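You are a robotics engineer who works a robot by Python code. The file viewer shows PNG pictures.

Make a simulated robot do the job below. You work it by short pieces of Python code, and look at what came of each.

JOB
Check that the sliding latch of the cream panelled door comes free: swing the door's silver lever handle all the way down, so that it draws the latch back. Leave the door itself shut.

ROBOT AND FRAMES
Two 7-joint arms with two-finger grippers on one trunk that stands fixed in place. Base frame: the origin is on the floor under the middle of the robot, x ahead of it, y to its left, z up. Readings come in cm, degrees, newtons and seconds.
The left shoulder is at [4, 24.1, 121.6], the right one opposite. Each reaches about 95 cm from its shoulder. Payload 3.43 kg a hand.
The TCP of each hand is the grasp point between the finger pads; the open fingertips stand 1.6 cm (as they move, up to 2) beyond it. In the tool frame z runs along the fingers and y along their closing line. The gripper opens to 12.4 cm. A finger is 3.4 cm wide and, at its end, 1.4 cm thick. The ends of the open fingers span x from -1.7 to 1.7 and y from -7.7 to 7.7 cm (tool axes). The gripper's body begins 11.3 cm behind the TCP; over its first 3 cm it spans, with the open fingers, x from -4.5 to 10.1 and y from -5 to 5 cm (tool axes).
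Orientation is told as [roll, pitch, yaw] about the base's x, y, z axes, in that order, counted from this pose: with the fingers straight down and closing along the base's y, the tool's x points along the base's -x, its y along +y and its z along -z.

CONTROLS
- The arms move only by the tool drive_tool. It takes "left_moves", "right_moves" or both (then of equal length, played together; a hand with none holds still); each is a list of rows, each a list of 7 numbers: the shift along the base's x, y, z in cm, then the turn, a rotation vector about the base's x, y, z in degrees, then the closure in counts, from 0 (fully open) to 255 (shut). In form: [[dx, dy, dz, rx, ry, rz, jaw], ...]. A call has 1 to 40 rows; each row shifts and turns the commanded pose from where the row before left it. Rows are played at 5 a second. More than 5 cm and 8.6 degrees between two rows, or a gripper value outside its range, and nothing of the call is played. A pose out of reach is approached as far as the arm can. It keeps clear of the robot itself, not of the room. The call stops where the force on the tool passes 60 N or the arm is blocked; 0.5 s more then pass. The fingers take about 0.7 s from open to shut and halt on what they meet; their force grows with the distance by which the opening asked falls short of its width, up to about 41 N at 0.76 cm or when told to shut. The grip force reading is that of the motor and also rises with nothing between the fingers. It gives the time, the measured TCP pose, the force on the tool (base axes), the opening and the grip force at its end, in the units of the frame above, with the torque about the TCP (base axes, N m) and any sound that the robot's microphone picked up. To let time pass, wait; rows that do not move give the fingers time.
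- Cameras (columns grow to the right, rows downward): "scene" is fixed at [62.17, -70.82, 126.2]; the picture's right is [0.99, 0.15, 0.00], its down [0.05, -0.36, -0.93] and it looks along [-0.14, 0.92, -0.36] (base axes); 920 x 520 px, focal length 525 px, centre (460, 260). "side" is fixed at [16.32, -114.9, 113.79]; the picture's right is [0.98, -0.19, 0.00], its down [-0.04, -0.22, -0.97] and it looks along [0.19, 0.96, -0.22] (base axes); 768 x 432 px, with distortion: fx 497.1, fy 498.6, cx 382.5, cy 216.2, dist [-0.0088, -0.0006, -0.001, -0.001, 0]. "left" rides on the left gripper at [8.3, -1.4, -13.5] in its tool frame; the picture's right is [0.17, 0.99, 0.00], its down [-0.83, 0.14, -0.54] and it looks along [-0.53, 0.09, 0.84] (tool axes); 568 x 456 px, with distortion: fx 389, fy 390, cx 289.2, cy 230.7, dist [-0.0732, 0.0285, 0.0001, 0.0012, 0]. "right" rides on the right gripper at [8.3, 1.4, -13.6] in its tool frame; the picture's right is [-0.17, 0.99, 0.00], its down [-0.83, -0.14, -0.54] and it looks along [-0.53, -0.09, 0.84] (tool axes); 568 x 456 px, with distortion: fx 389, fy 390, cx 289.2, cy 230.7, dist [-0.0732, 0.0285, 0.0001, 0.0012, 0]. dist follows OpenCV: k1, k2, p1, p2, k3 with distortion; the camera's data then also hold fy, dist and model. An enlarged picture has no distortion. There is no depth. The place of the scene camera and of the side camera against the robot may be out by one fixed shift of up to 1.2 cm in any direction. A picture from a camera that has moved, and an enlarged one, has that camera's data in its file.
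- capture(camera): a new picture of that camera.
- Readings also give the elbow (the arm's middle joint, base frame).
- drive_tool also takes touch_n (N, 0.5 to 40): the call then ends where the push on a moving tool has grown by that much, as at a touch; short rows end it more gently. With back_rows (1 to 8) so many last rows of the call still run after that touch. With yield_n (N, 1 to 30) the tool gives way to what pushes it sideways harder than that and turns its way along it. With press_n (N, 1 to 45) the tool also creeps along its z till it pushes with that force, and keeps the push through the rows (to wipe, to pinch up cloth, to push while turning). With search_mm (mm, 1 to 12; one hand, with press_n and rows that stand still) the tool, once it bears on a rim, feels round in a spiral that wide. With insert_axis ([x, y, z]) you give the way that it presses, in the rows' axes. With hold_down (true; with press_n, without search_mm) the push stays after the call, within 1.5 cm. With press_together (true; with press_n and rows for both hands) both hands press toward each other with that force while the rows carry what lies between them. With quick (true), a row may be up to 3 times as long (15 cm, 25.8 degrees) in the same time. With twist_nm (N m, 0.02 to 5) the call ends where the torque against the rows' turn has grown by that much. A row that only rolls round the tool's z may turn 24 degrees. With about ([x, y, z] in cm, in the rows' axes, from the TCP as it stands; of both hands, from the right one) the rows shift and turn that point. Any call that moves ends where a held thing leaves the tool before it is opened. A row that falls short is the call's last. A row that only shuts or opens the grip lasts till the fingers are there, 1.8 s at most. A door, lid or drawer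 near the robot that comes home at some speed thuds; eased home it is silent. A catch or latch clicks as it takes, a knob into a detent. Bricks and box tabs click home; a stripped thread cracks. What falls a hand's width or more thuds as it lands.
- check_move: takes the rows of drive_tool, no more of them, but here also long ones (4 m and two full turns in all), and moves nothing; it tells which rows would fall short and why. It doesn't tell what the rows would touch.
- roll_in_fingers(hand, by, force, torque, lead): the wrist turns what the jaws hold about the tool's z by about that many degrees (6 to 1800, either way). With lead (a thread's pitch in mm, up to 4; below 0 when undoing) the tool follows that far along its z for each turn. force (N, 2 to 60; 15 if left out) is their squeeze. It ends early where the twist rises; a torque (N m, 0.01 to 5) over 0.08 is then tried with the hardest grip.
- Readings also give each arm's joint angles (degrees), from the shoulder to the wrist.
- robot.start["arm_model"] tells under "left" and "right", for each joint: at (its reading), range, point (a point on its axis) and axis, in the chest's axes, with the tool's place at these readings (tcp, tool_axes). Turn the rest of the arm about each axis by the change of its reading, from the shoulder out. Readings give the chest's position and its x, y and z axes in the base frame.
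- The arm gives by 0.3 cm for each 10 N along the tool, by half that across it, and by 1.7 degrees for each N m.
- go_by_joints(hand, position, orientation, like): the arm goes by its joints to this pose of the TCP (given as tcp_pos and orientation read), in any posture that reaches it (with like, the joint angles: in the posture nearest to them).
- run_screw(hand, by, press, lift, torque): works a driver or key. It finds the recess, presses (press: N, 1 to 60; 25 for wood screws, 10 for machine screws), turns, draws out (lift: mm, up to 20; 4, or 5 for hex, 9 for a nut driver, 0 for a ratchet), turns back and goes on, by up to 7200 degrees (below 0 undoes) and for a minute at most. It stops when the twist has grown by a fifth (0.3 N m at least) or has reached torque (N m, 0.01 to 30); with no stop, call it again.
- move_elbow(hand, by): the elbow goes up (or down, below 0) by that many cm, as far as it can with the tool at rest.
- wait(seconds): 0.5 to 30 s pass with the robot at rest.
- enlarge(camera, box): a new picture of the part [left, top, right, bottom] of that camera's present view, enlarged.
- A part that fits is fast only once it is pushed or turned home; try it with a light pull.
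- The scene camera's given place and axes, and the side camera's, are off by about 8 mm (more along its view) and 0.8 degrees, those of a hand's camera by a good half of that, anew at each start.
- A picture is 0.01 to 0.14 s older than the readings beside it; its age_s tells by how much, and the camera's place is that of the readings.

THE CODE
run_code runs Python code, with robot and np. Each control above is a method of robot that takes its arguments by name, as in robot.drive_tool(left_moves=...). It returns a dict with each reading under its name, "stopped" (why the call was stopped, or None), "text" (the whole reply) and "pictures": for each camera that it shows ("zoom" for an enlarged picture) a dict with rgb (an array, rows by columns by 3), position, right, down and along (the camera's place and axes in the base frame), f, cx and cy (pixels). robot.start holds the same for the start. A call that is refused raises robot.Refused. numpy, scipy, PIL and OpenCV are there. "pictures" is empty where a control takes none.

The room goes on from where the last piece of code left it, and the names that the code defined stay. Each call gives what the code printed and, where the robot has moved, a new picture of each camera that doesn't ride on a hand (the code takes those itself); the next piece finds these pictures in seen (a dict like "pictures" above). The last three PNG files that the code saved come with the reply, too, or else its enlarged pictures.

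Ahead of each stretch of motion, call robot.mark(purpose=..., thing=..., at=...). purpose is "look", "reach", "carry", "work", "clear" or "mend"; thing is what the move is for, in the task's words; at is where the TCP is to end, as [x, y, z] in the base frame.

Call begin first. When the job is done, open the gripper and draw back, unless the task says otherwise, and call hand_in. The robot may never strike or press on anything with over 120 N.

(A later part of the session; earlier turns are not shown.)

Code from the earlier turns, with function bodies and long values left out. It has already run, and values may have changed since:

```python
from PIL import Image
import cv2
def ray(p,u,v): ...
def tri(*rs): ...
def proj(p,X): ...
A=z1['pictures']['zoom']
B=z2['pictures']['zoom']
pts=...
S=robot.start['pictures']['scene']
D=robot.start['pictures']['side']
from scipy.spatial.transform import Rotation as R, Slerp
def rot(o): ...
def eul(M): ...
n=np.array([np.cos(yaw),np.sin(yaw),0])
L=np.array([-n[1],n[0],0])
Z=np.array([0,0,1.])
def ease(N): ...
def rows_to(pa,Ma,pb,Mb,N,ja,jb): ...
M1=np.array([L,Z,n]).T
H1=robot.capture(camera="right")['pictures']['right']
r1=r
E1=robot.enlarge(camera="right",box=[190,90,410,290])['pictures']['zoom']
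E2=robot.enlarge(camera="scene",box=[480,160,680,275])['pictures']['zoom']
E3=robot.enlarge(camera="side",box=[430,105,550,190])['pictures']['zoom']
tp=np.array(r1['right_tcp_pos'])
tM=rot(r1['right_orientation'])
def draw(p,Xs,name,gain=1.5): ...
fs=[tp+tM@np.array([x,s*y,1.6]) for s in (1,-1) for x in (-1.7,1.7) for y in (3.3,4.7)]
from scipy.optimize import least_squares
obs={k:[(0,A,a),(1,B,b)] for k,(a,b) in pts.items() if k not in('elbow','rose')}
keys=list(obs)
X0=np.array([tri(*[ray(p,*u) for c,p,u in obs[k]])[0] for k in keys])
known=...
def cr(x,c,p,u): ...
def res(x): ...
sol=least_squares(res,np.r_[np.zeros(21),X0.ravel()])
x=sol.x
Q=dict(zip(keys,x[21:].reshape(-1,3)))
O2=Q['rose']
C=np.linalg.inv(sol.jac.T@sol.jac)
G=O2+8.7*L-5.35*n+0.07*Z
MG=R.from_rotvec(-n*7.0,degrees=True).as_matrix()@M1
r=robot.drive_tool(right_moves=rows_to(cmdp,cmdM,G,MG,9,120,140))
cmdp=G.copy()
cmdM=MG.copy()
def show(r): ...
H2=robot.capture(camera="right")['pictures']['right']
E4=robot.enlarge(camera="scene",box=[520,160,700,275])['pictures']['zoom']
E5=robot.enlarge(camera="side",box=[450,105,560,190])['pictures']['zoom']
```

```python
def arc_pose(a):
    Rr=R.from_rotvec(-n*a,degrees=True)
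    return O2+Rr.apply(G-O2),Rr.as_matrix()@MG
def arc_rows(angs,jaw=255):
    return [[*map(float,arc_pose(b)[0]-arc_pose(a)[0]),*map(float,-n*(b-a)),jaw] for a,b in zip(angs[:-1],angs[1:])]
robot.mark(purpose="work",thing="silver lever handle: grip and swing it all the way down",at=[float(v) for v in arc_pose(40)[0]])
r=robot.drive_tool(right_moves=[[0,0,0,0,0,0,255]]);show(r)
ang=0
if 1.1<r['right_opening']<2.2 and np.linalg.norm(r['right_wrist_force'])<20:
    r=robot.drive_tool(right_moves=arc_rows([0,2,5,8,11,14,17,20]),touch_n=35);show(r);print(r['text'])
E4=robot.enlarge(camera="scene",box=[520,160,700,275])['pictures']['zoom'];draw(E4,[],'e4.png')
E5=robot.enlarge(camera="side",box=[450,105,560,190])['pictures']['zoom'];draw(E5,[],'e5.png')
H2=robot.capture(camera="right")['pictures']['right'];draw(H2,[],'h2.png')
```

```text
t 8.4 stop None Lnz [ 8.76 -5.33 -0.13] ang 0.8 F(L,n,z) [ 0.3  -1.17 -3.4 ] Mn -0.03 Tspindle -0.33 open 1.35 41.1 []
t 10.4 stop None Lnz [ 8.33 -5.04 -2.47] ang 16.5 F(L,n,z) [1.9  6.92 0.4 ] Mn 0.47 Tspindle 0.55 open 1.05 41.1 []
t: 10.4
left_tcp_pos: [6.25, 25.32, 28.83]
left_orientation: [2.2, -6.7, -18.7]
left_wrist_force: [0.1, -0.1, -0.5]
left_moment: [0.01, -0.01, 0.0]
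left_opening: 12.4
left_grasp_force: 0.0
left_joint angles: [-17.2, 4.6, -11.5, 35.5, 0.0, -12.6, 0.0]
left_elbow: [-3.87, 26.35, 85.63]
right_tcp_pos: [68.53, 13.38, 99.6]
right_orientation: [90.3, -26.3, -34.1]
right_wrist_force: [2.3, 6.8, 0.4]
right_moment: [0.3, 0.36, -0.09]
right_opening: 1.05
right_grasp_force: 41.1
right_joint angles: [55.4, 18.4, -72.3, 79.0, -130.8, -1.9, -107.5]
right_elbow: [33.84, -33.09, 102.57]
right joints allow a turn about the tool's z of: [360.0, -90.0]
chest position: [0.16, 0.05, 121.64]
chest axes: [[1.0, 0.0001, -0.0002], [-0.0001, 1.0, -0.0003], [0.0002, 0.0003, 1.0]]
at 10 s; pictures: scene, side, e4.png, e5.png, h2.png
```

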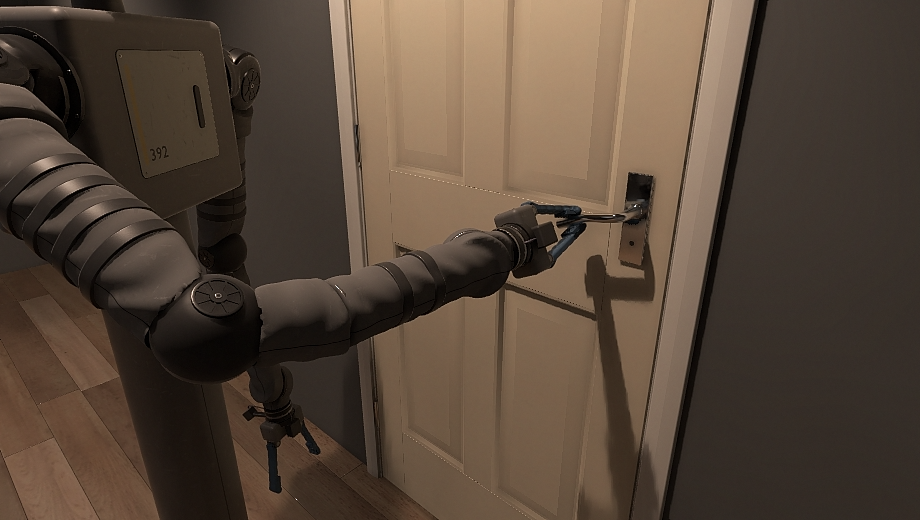

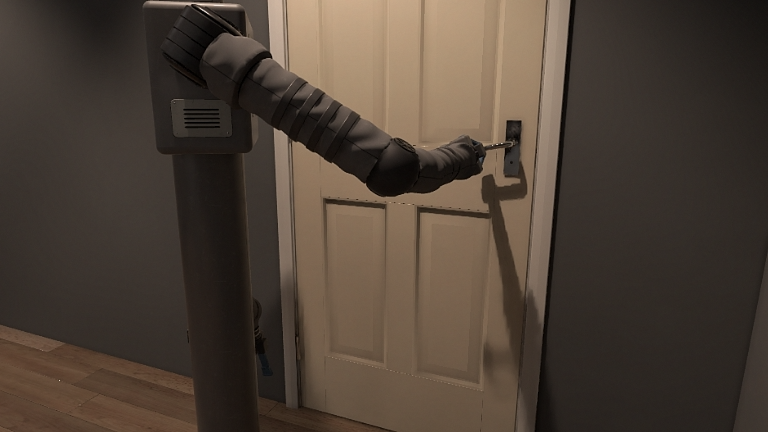

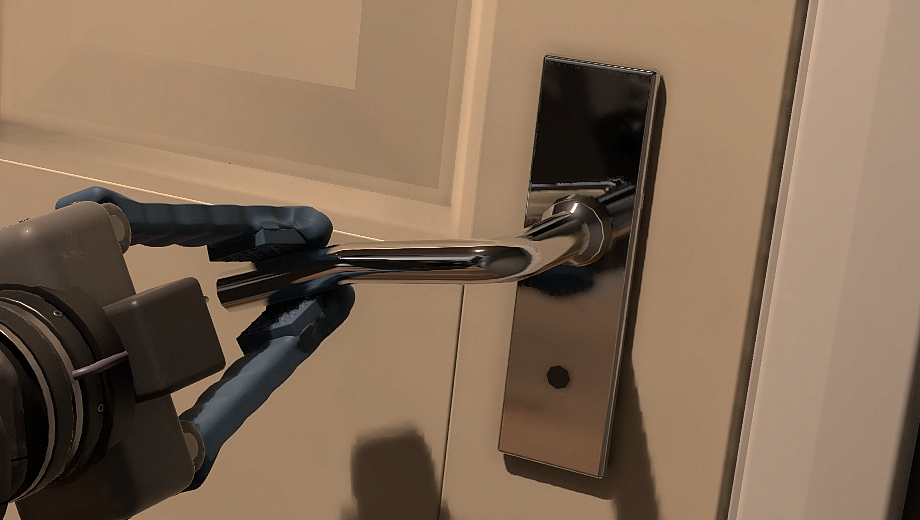

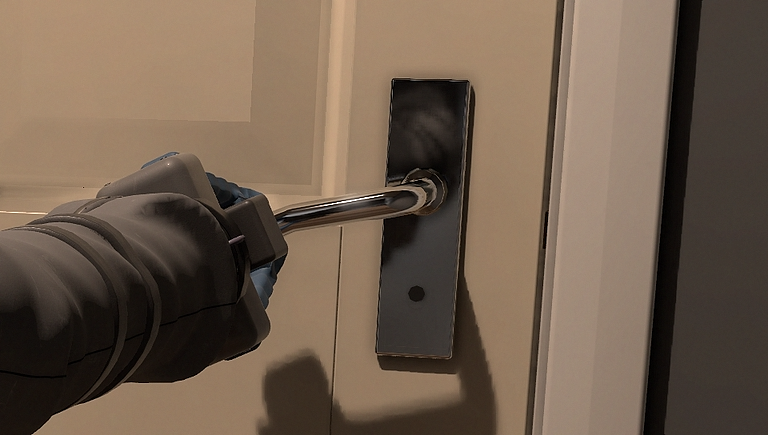

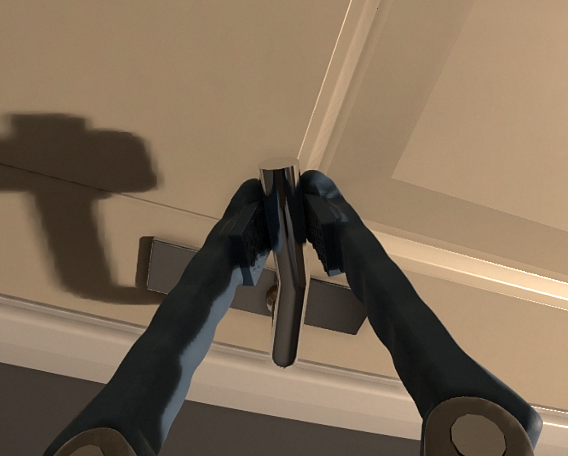

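```python
rows=arc_rows([20,20.5,22,24,26,28,30],229)
for i,dn in enumerate((0.3,0.15,0.1)):
    for j in range(3): rows[i][j]+=float(n[j]*dn)
r=robot.drive_tool(right_moves=rows,touch_n=25);show(r)
def look():
    global E4,E5,H2
    E4=robot.enlarge(camera="scene",box=[520,160,700,275])['pictures']['zoom'];draw(E4,[],'e4.png')
    E5=robot.enlarge(camera="side",box=[450,105,560,190])['pictures']['zoom'];draw(E5,[],'e5.png')
    H2=robot.capture(camera="right")['pictures']['right'];draw(H2,[],'h2.png')
look();print(r['right_orientation'])
```

```text
t 12.1 stop None Lnz [ 7.64 -4.61 -3.97] ang 27.4 F(L,n,z) [-0.28  0.31  3.3 ] Mn 0.02 Tspindle 0.26 open 1.29 1.1 []
[90.0, -36.8, -33.8]
at 12 s; pictures: scene, side, e4.png, e5.png, h2.png
```

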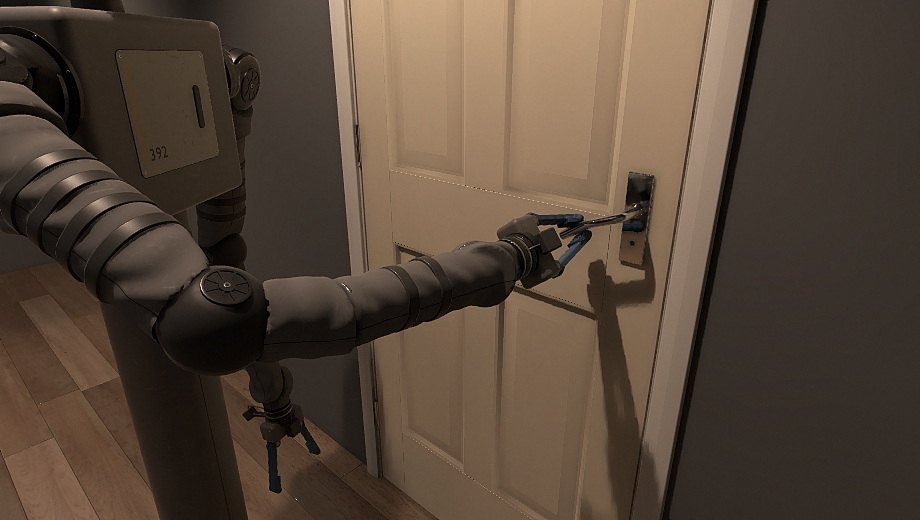

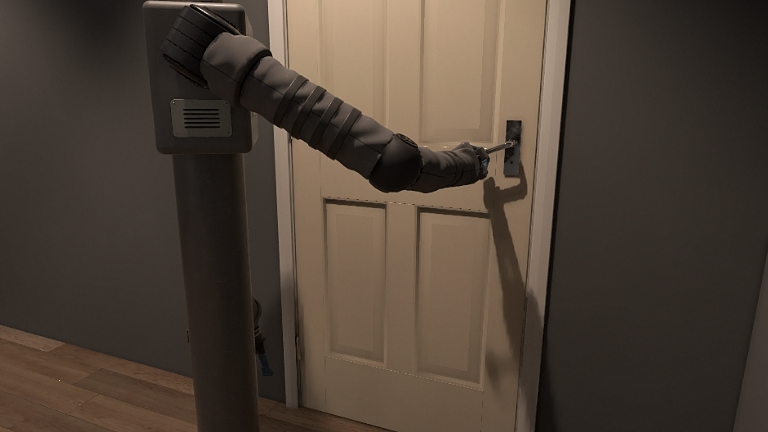

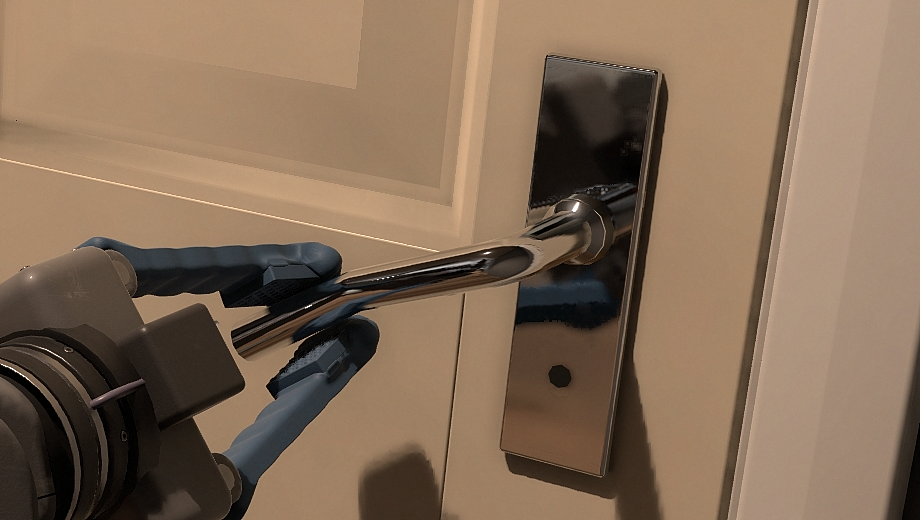

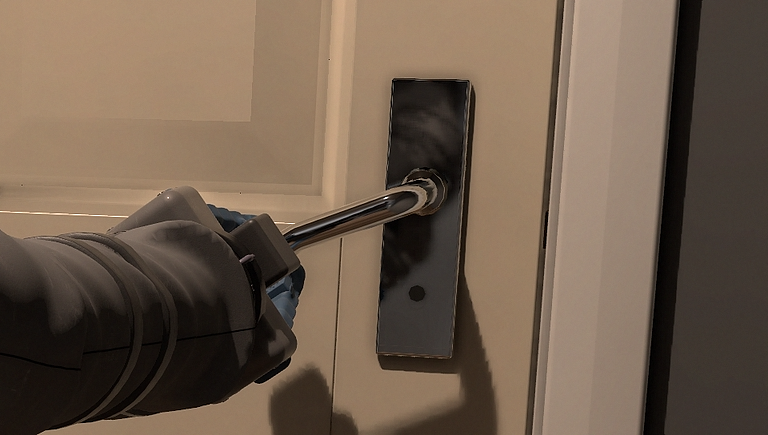

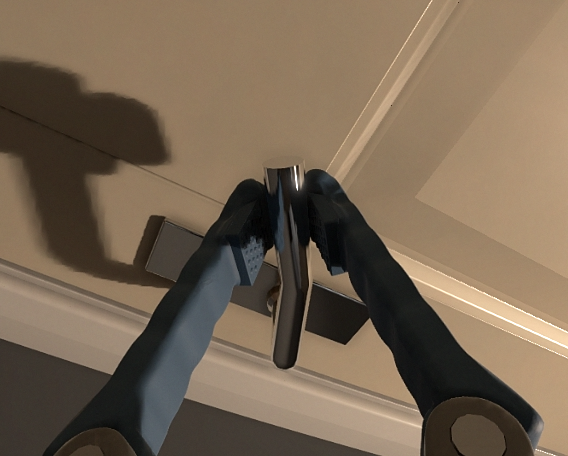

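```python
rows=arc_rows(list(range(30,68,2)),229)
print(robot.check_move(right_moves=rows)['text'])
r=robot.drive_tool(right_moves=rows,touch_n=11);show(r);print(r['text'])
look()
```

```text
every row is in reach
t 15.0 stop stopped in row 12 (right hand): the force on the tool changed by as much as was asked; the commanded pose now lies on the row's line, as far along as the tool got Lnz [ 6.55 -4.6  -5.65] ang 40.8 F(L,n,z) [ 3.32 -0.79  3.2 ] Mn 0.07 Tspindle 0.47 open 1.31 1.9 []
t: 15.0
left_tcp_pos: [6.26, 25.31, 28.84]
left_orientation: [2.3, -6.7, -18.7]
left_wrist_force: [0.0, -0.8, -0.1]
left_moment: [-0.01, -0.01, -0.02]
left_opening: 12.4
left_grasp_force: 0.1
left_joint angles: [-17.2, 4.6, -11.5, 35.5, 0.0, -12.6, 0.0]
left_elbow: [-3.87, 26.35, 85.63]
right_tcp_pos: [70.25, 12.74, 96.42]
right_orientation: [90.3, -56.2, -33.6]
right_wrist_force: [-3.2, 1.2, 3.2]
right_moment: [0.03, 0.07, 0.03]
right_opening: 1.31
right_grasp_force: 1.9
right_joint angles: [58.0, 16.9, -78.6, 70.1, -141.2, -11.6, -118.8]
right_elbow: [34.67, -31.79, 103.01]
right joints allow a turn about the tool's z of: [310.0, -70.0]
chest position: [0.11, 0.01, 121.64]
chest axes: [[1.0, -0.0003, 0.0002], [0.0003, 1.0, 0.0], [-0.0002, 0.0, 1.0]]
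stopped in row 12 (right hand): the force on the tool changed by as much as was asked; the commanded pose now lies on the row's line, as far along as the tool got
at 15 s; pictures: scene, side, e4.png, e5.png, h2.png
```

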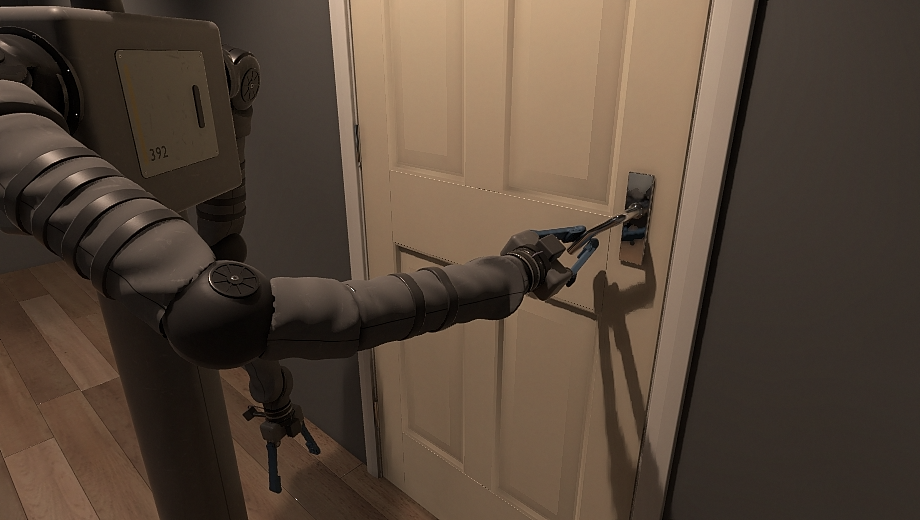

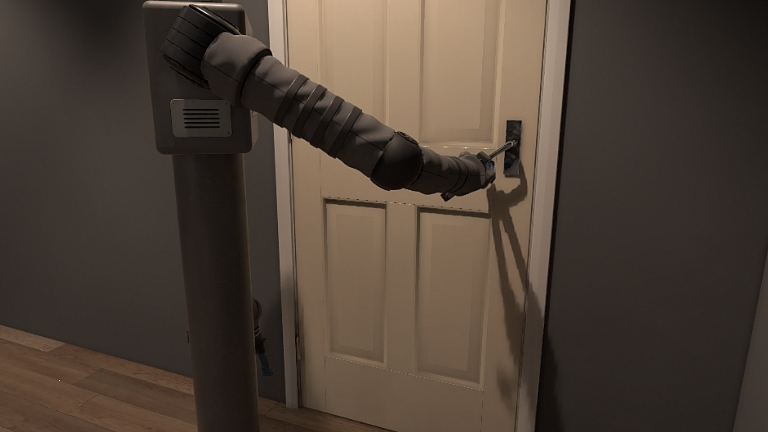

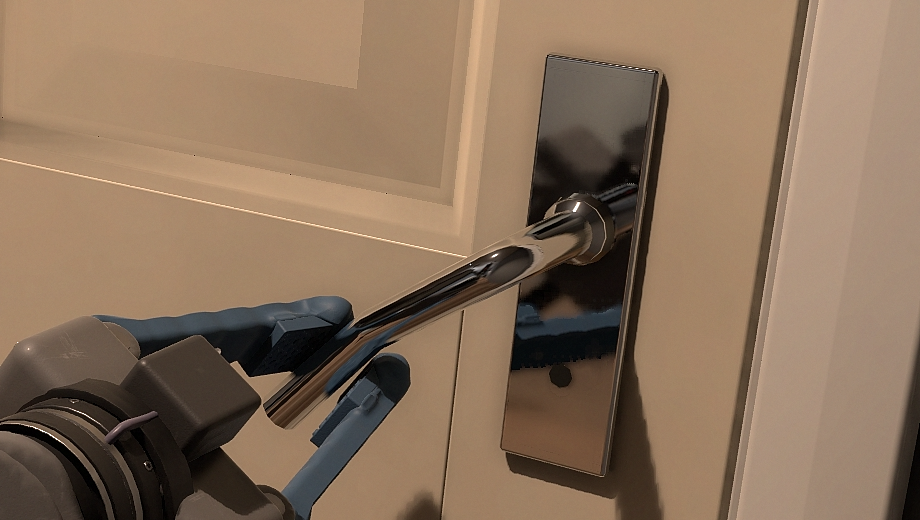

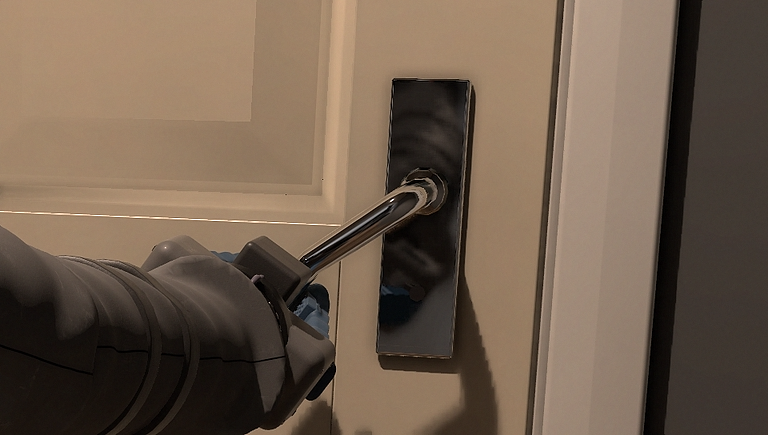

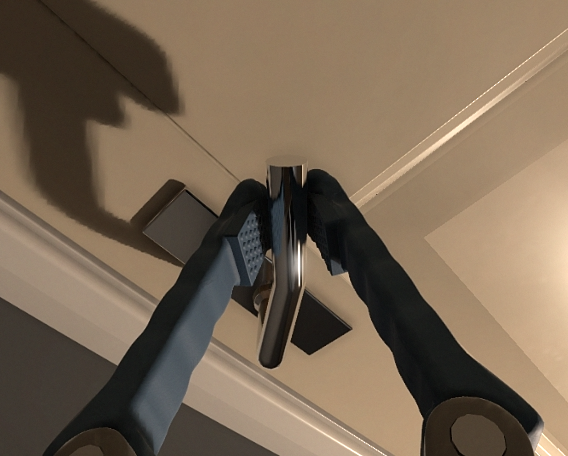

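```python
def lever_ang(p,u):
    o,d=cr(x,0,p,u);t=((Q['tip']-o)@n)/(d@n);X=o+t*d-O2
    return np.degrees(np.arctan2(-X[2],X@L)),np.hypot(X[2],X@L)
for u in ((217,207),(221,292),(238,345),(274,416)): print(lever_ang(E4,u))
Ea=E4
a=np.radians(43);tang=-np.sin(a)*L-np.cos(a)*Z
rows=[[*map(float,tang*0.2),0,0,0,229] for i in range(4)]+[[0,0,0,0,0,0,229]]*3
r=robot.drive_tool(right_moves=rows);show(r)
look()
E6=robot.enlarge(camera="side",box=[490,120,570,170])['pictures']['zoom'];draw(E6,[],'e6.png',2.2)
draw(E4,[],'e4.png')
```

```text
(np.float64(1.2992677320618824), np.float64(11.461862642119463))
(np.float64(17.192317784754852), np.float64(11.562678835725533))
(np.float64(27.437292779765063), np.float64(11.457485968487187))
(np.float64(42.172000607205845), np.float64(11.38487899980825))
t 16.4 stop None Lnz [ 6.48 -4.6  -5.73] ang 41.5 F(L,n,z) [11.08 -2.53  9.8 ] Mn 0.21 Tspindle 1.48 open 1.45 6.1 []
at 16 s; pictures: scene, side, h2.png, e6.png, e4.png
```

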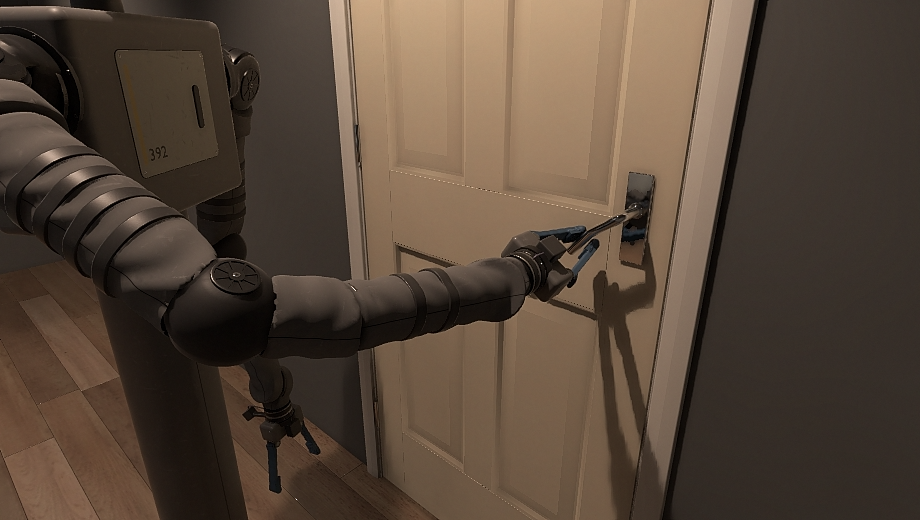

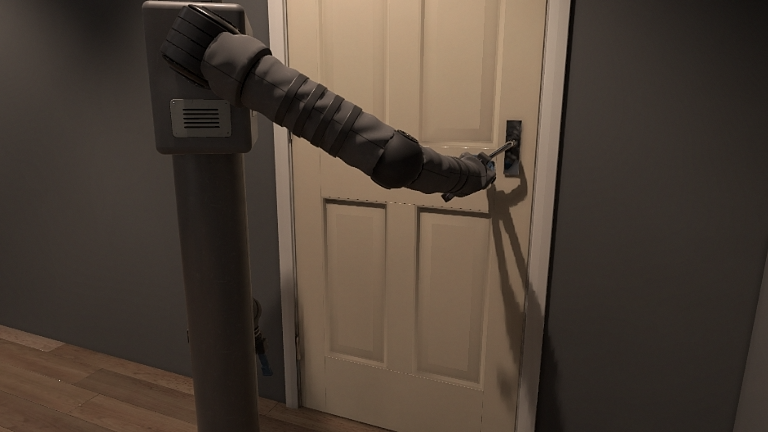

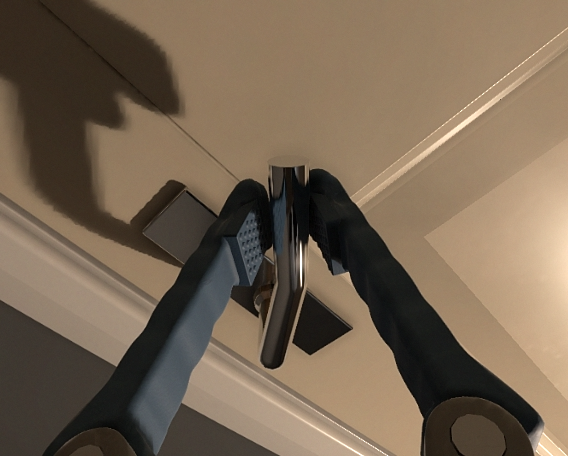

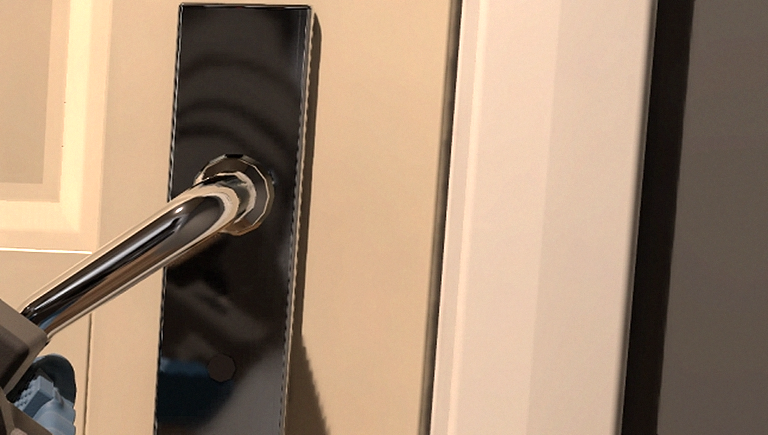

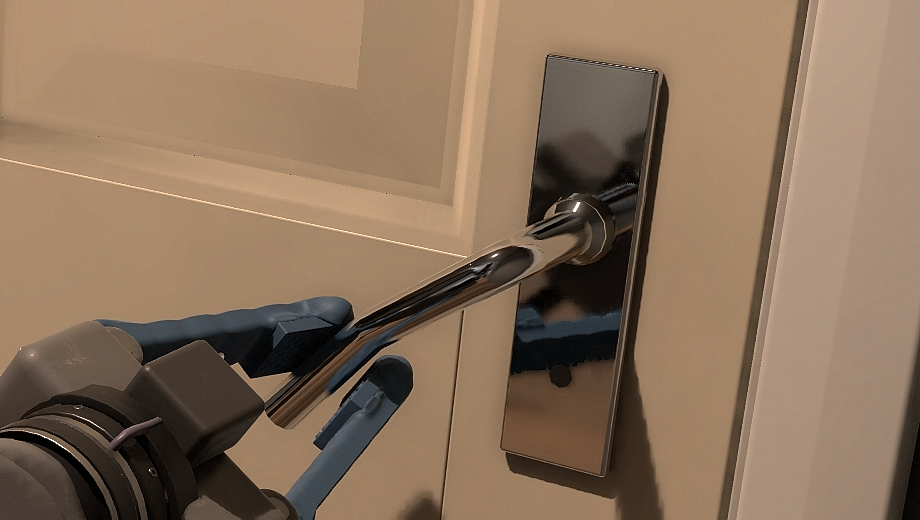

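```python
robot.mark(purpose="work",thing="silver lever handle: ease it back up to rest",at=[float(v) for v in G+0.55*n])
angs=list(49-48*ease(12))
rows=arc_rows(angs,229)
rows[-1][6]=200
rows+=[[0,0,0,0,0,0,140]]
r=robot.drive_tool(right_moves=rows);show(r);print(r['text'])
look()
```

```text
t 20.0 stop None Lnz [ 8.72 -4.6   0.  ] ang -0.0 F(L,n,z) [-0.39  0.14  0.5 ] Mn 0.01 Tspindle 0.05 open 5.55 0.1 ['heard: thud']
t: 20.0
left_tcp_pos: [6.25, 25.31, 28.84]
left_orientation: [2.3, -6.7, -18.7]
left_wrist_force: [0.0, -1.2, 0.1]
left_moment: [0.0, -0.02, 0.0]
left_opening: 12.4
left_grasp_force: 0.0
left_joint angles: [-17.2, 4.6, -11.5, 35.5, 0.0, -12.6, 0.0]
left_elbow: [-3.87, 26.35, 85.63]
right_tcp_pos: [68.45, 13.96, 102.07]
right_orientation: [90.5, -8.4, -33.9]
right_wrist_force: [0.4, -0.1, 0.5]
right_moment: [0.0, 0.01, 0.01]
right_opening: 5.55
right_grasp_force: 0.1
right_joint angles: [55.3, 17.8, -69.0, 80.8, -122.7, 2.3, -100.7]
right_elbow: [33.7, -32.54, 102.06]
right joints allow a turn about the tool's z of: [240.0, -110.0]
chest position: [0.01, 0.08, 121.55]
chest axes: [[1.0, 0.0, 0.0], [0.0, 1.0, 0.0], [0.0, 0.0, 1.0]]
heard: thud
at 20 s; pictures: scene, side, e4.png, e5.png, h2.png
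```

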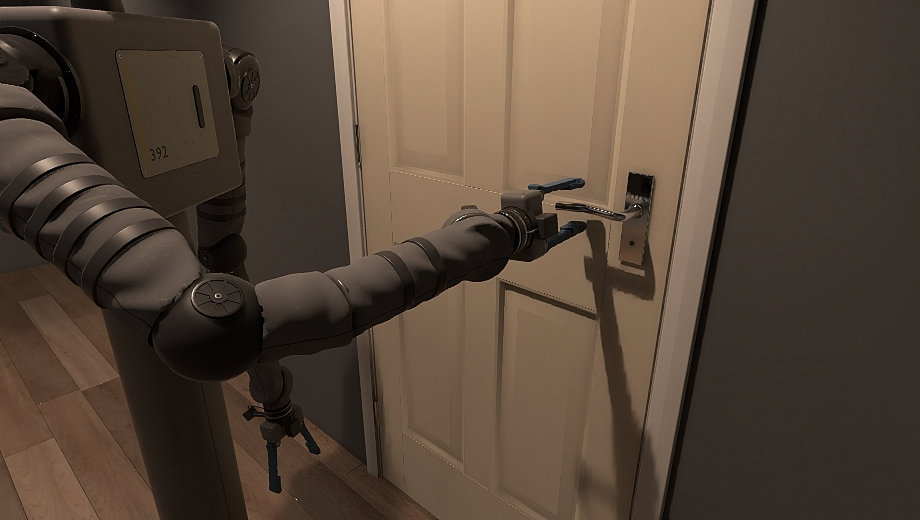

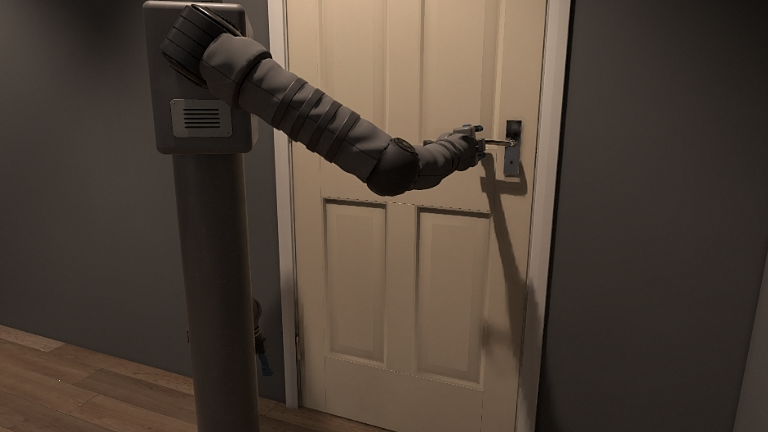

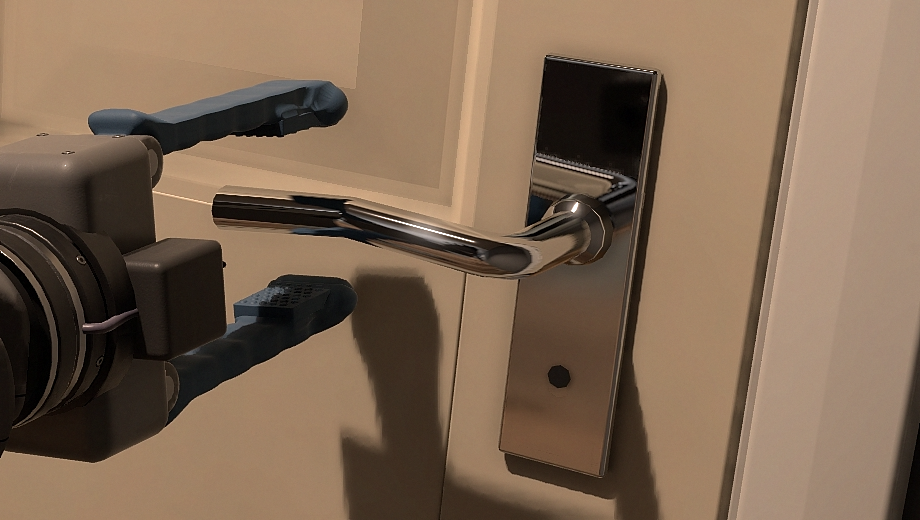

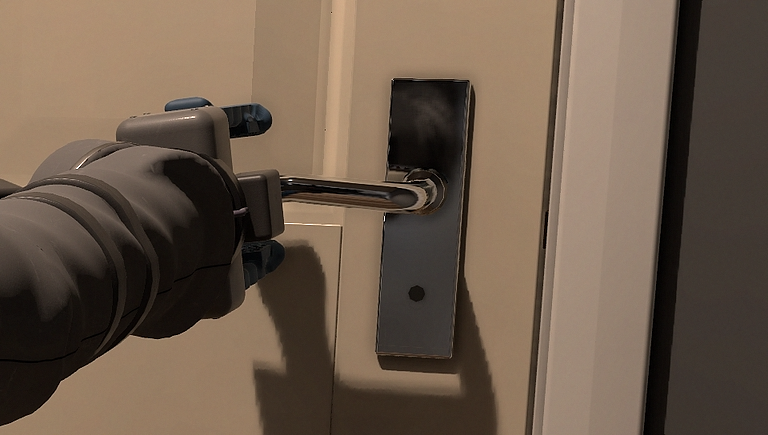

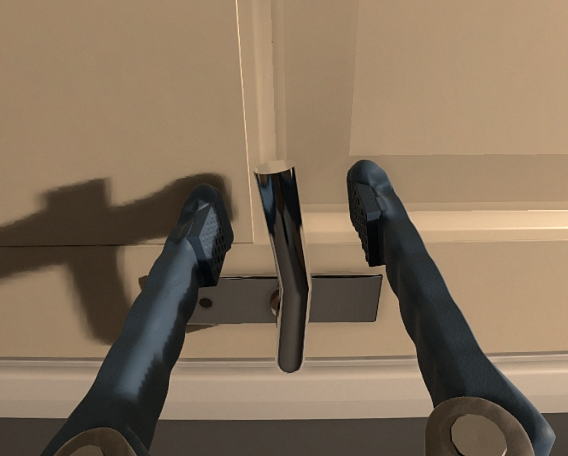

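```python
pc=np.array(r['right_tcp_pos']);pe=pc-15*n
robot.mark(purpose="clear",thing="silver lever handle",at=[float(v) for v in pe])
r=robot.drive_tool(right_moves=rows_to(pc,MG,pe,MG,9,140,0));show(r)
F1=robot.enlarge(camera="scene",box=[540,160,680,280])['pictures']['zoom']
F2=robot.enlarge(camera="side",box=[450,105,550,195])['pictures']['zoom']
E7=robot.enlarge(camera="side",box=[490,120,570,170])['pictures']['zoom']
g=lambda a,k:np.clip(a.astype(float)*k,0,255).astype(np.uint8)
Image.fromarray(g(np.vstack([A['rgb'],F1['rgb']]),1.5)).save('c1.png')
Image.fromarray(g(np.vstack([B['rgb'],F2['rgb']]),1.5)).save('c2.png')
Image.fromarray(g(np.vstack([E6['rgb'],E7['rgb']]),2.2)).save('c3.png')
```

```text
t 22.2 stop None Lnz [  8.57 -19.52  -0.23] ang 1.5 F(L,n,z) [-0.4 -1.3  0.7] Mn 0.01 Tspindle 0.07 open 12.23 0.0 []
at 22 s; pictures: scene, side, c1.png, c2.png, c3.png
```

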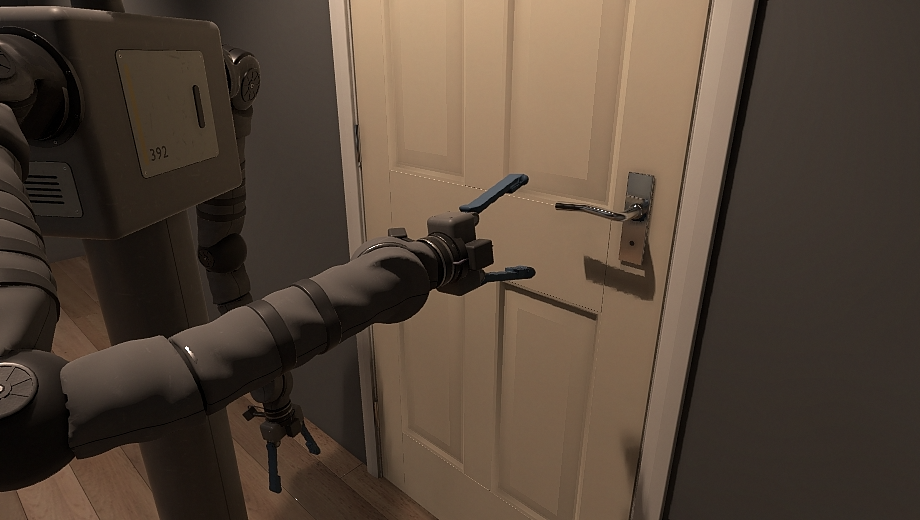

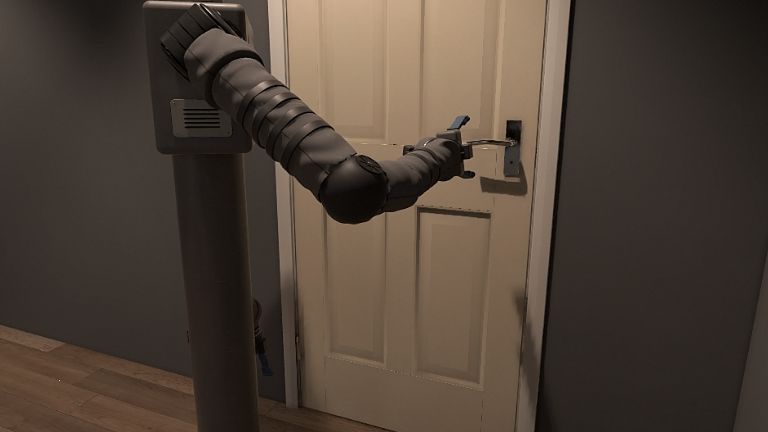

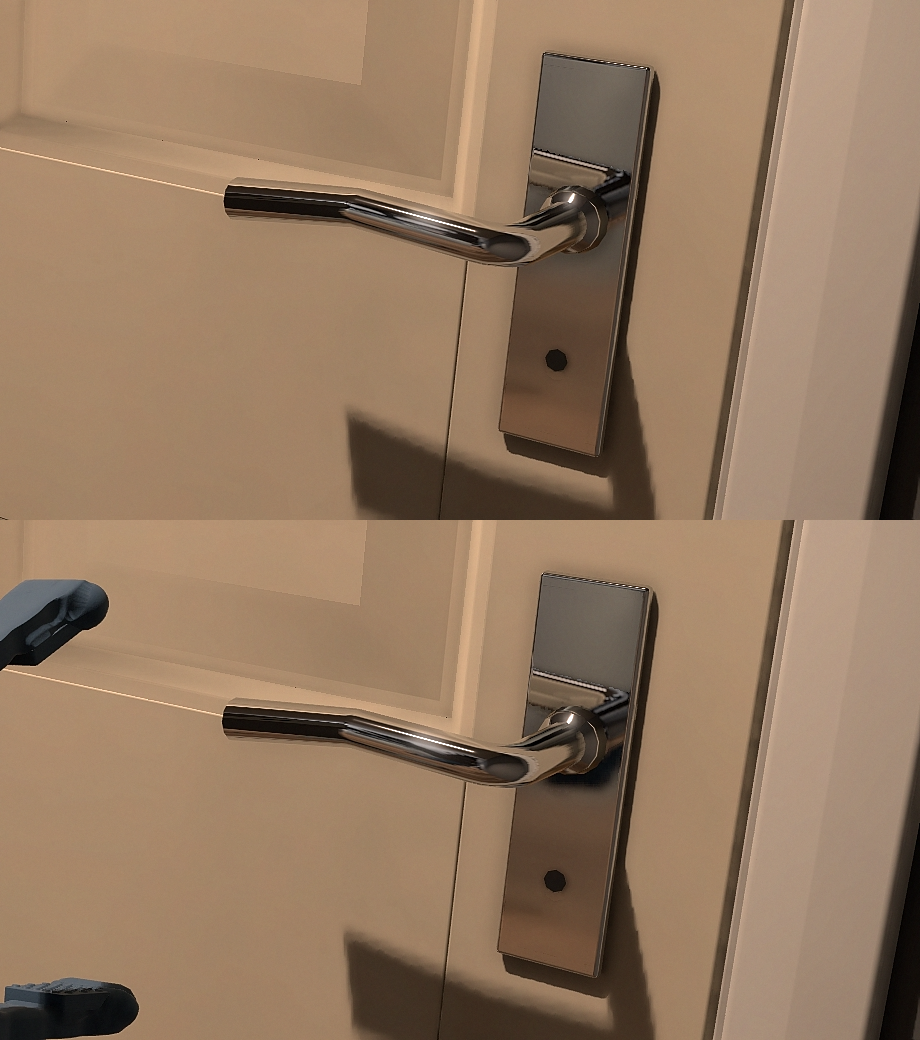

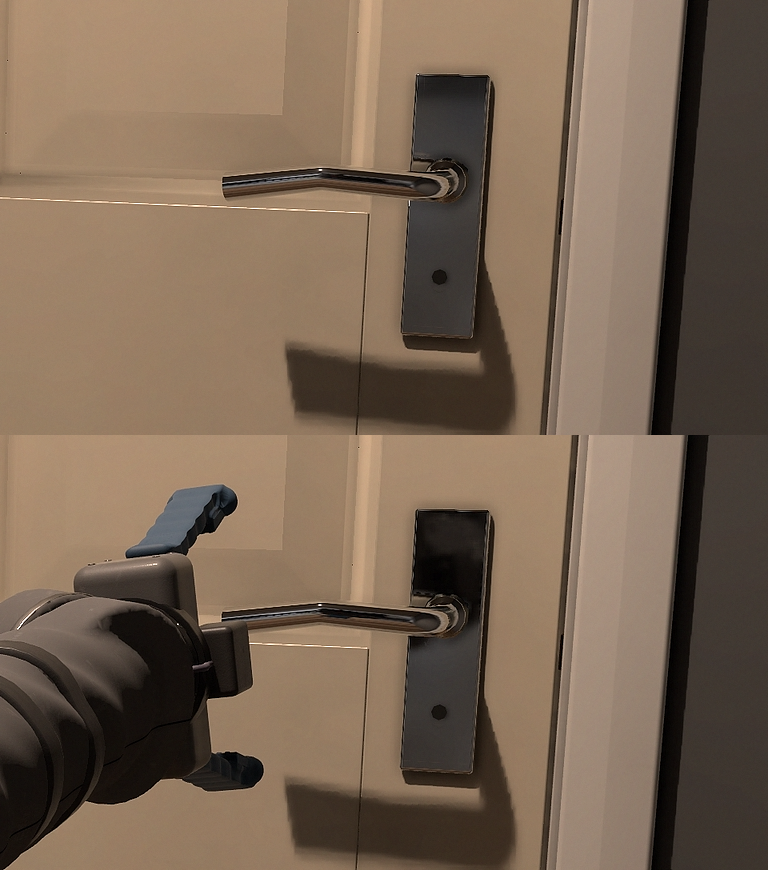

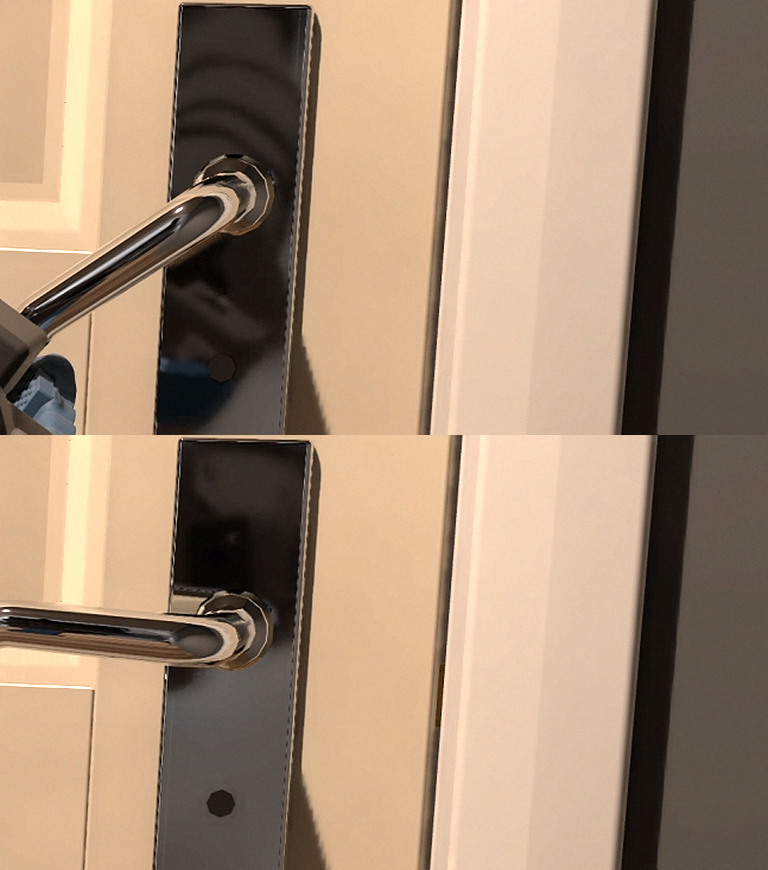

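Request:
hand_in()

```text
Handed in.
```

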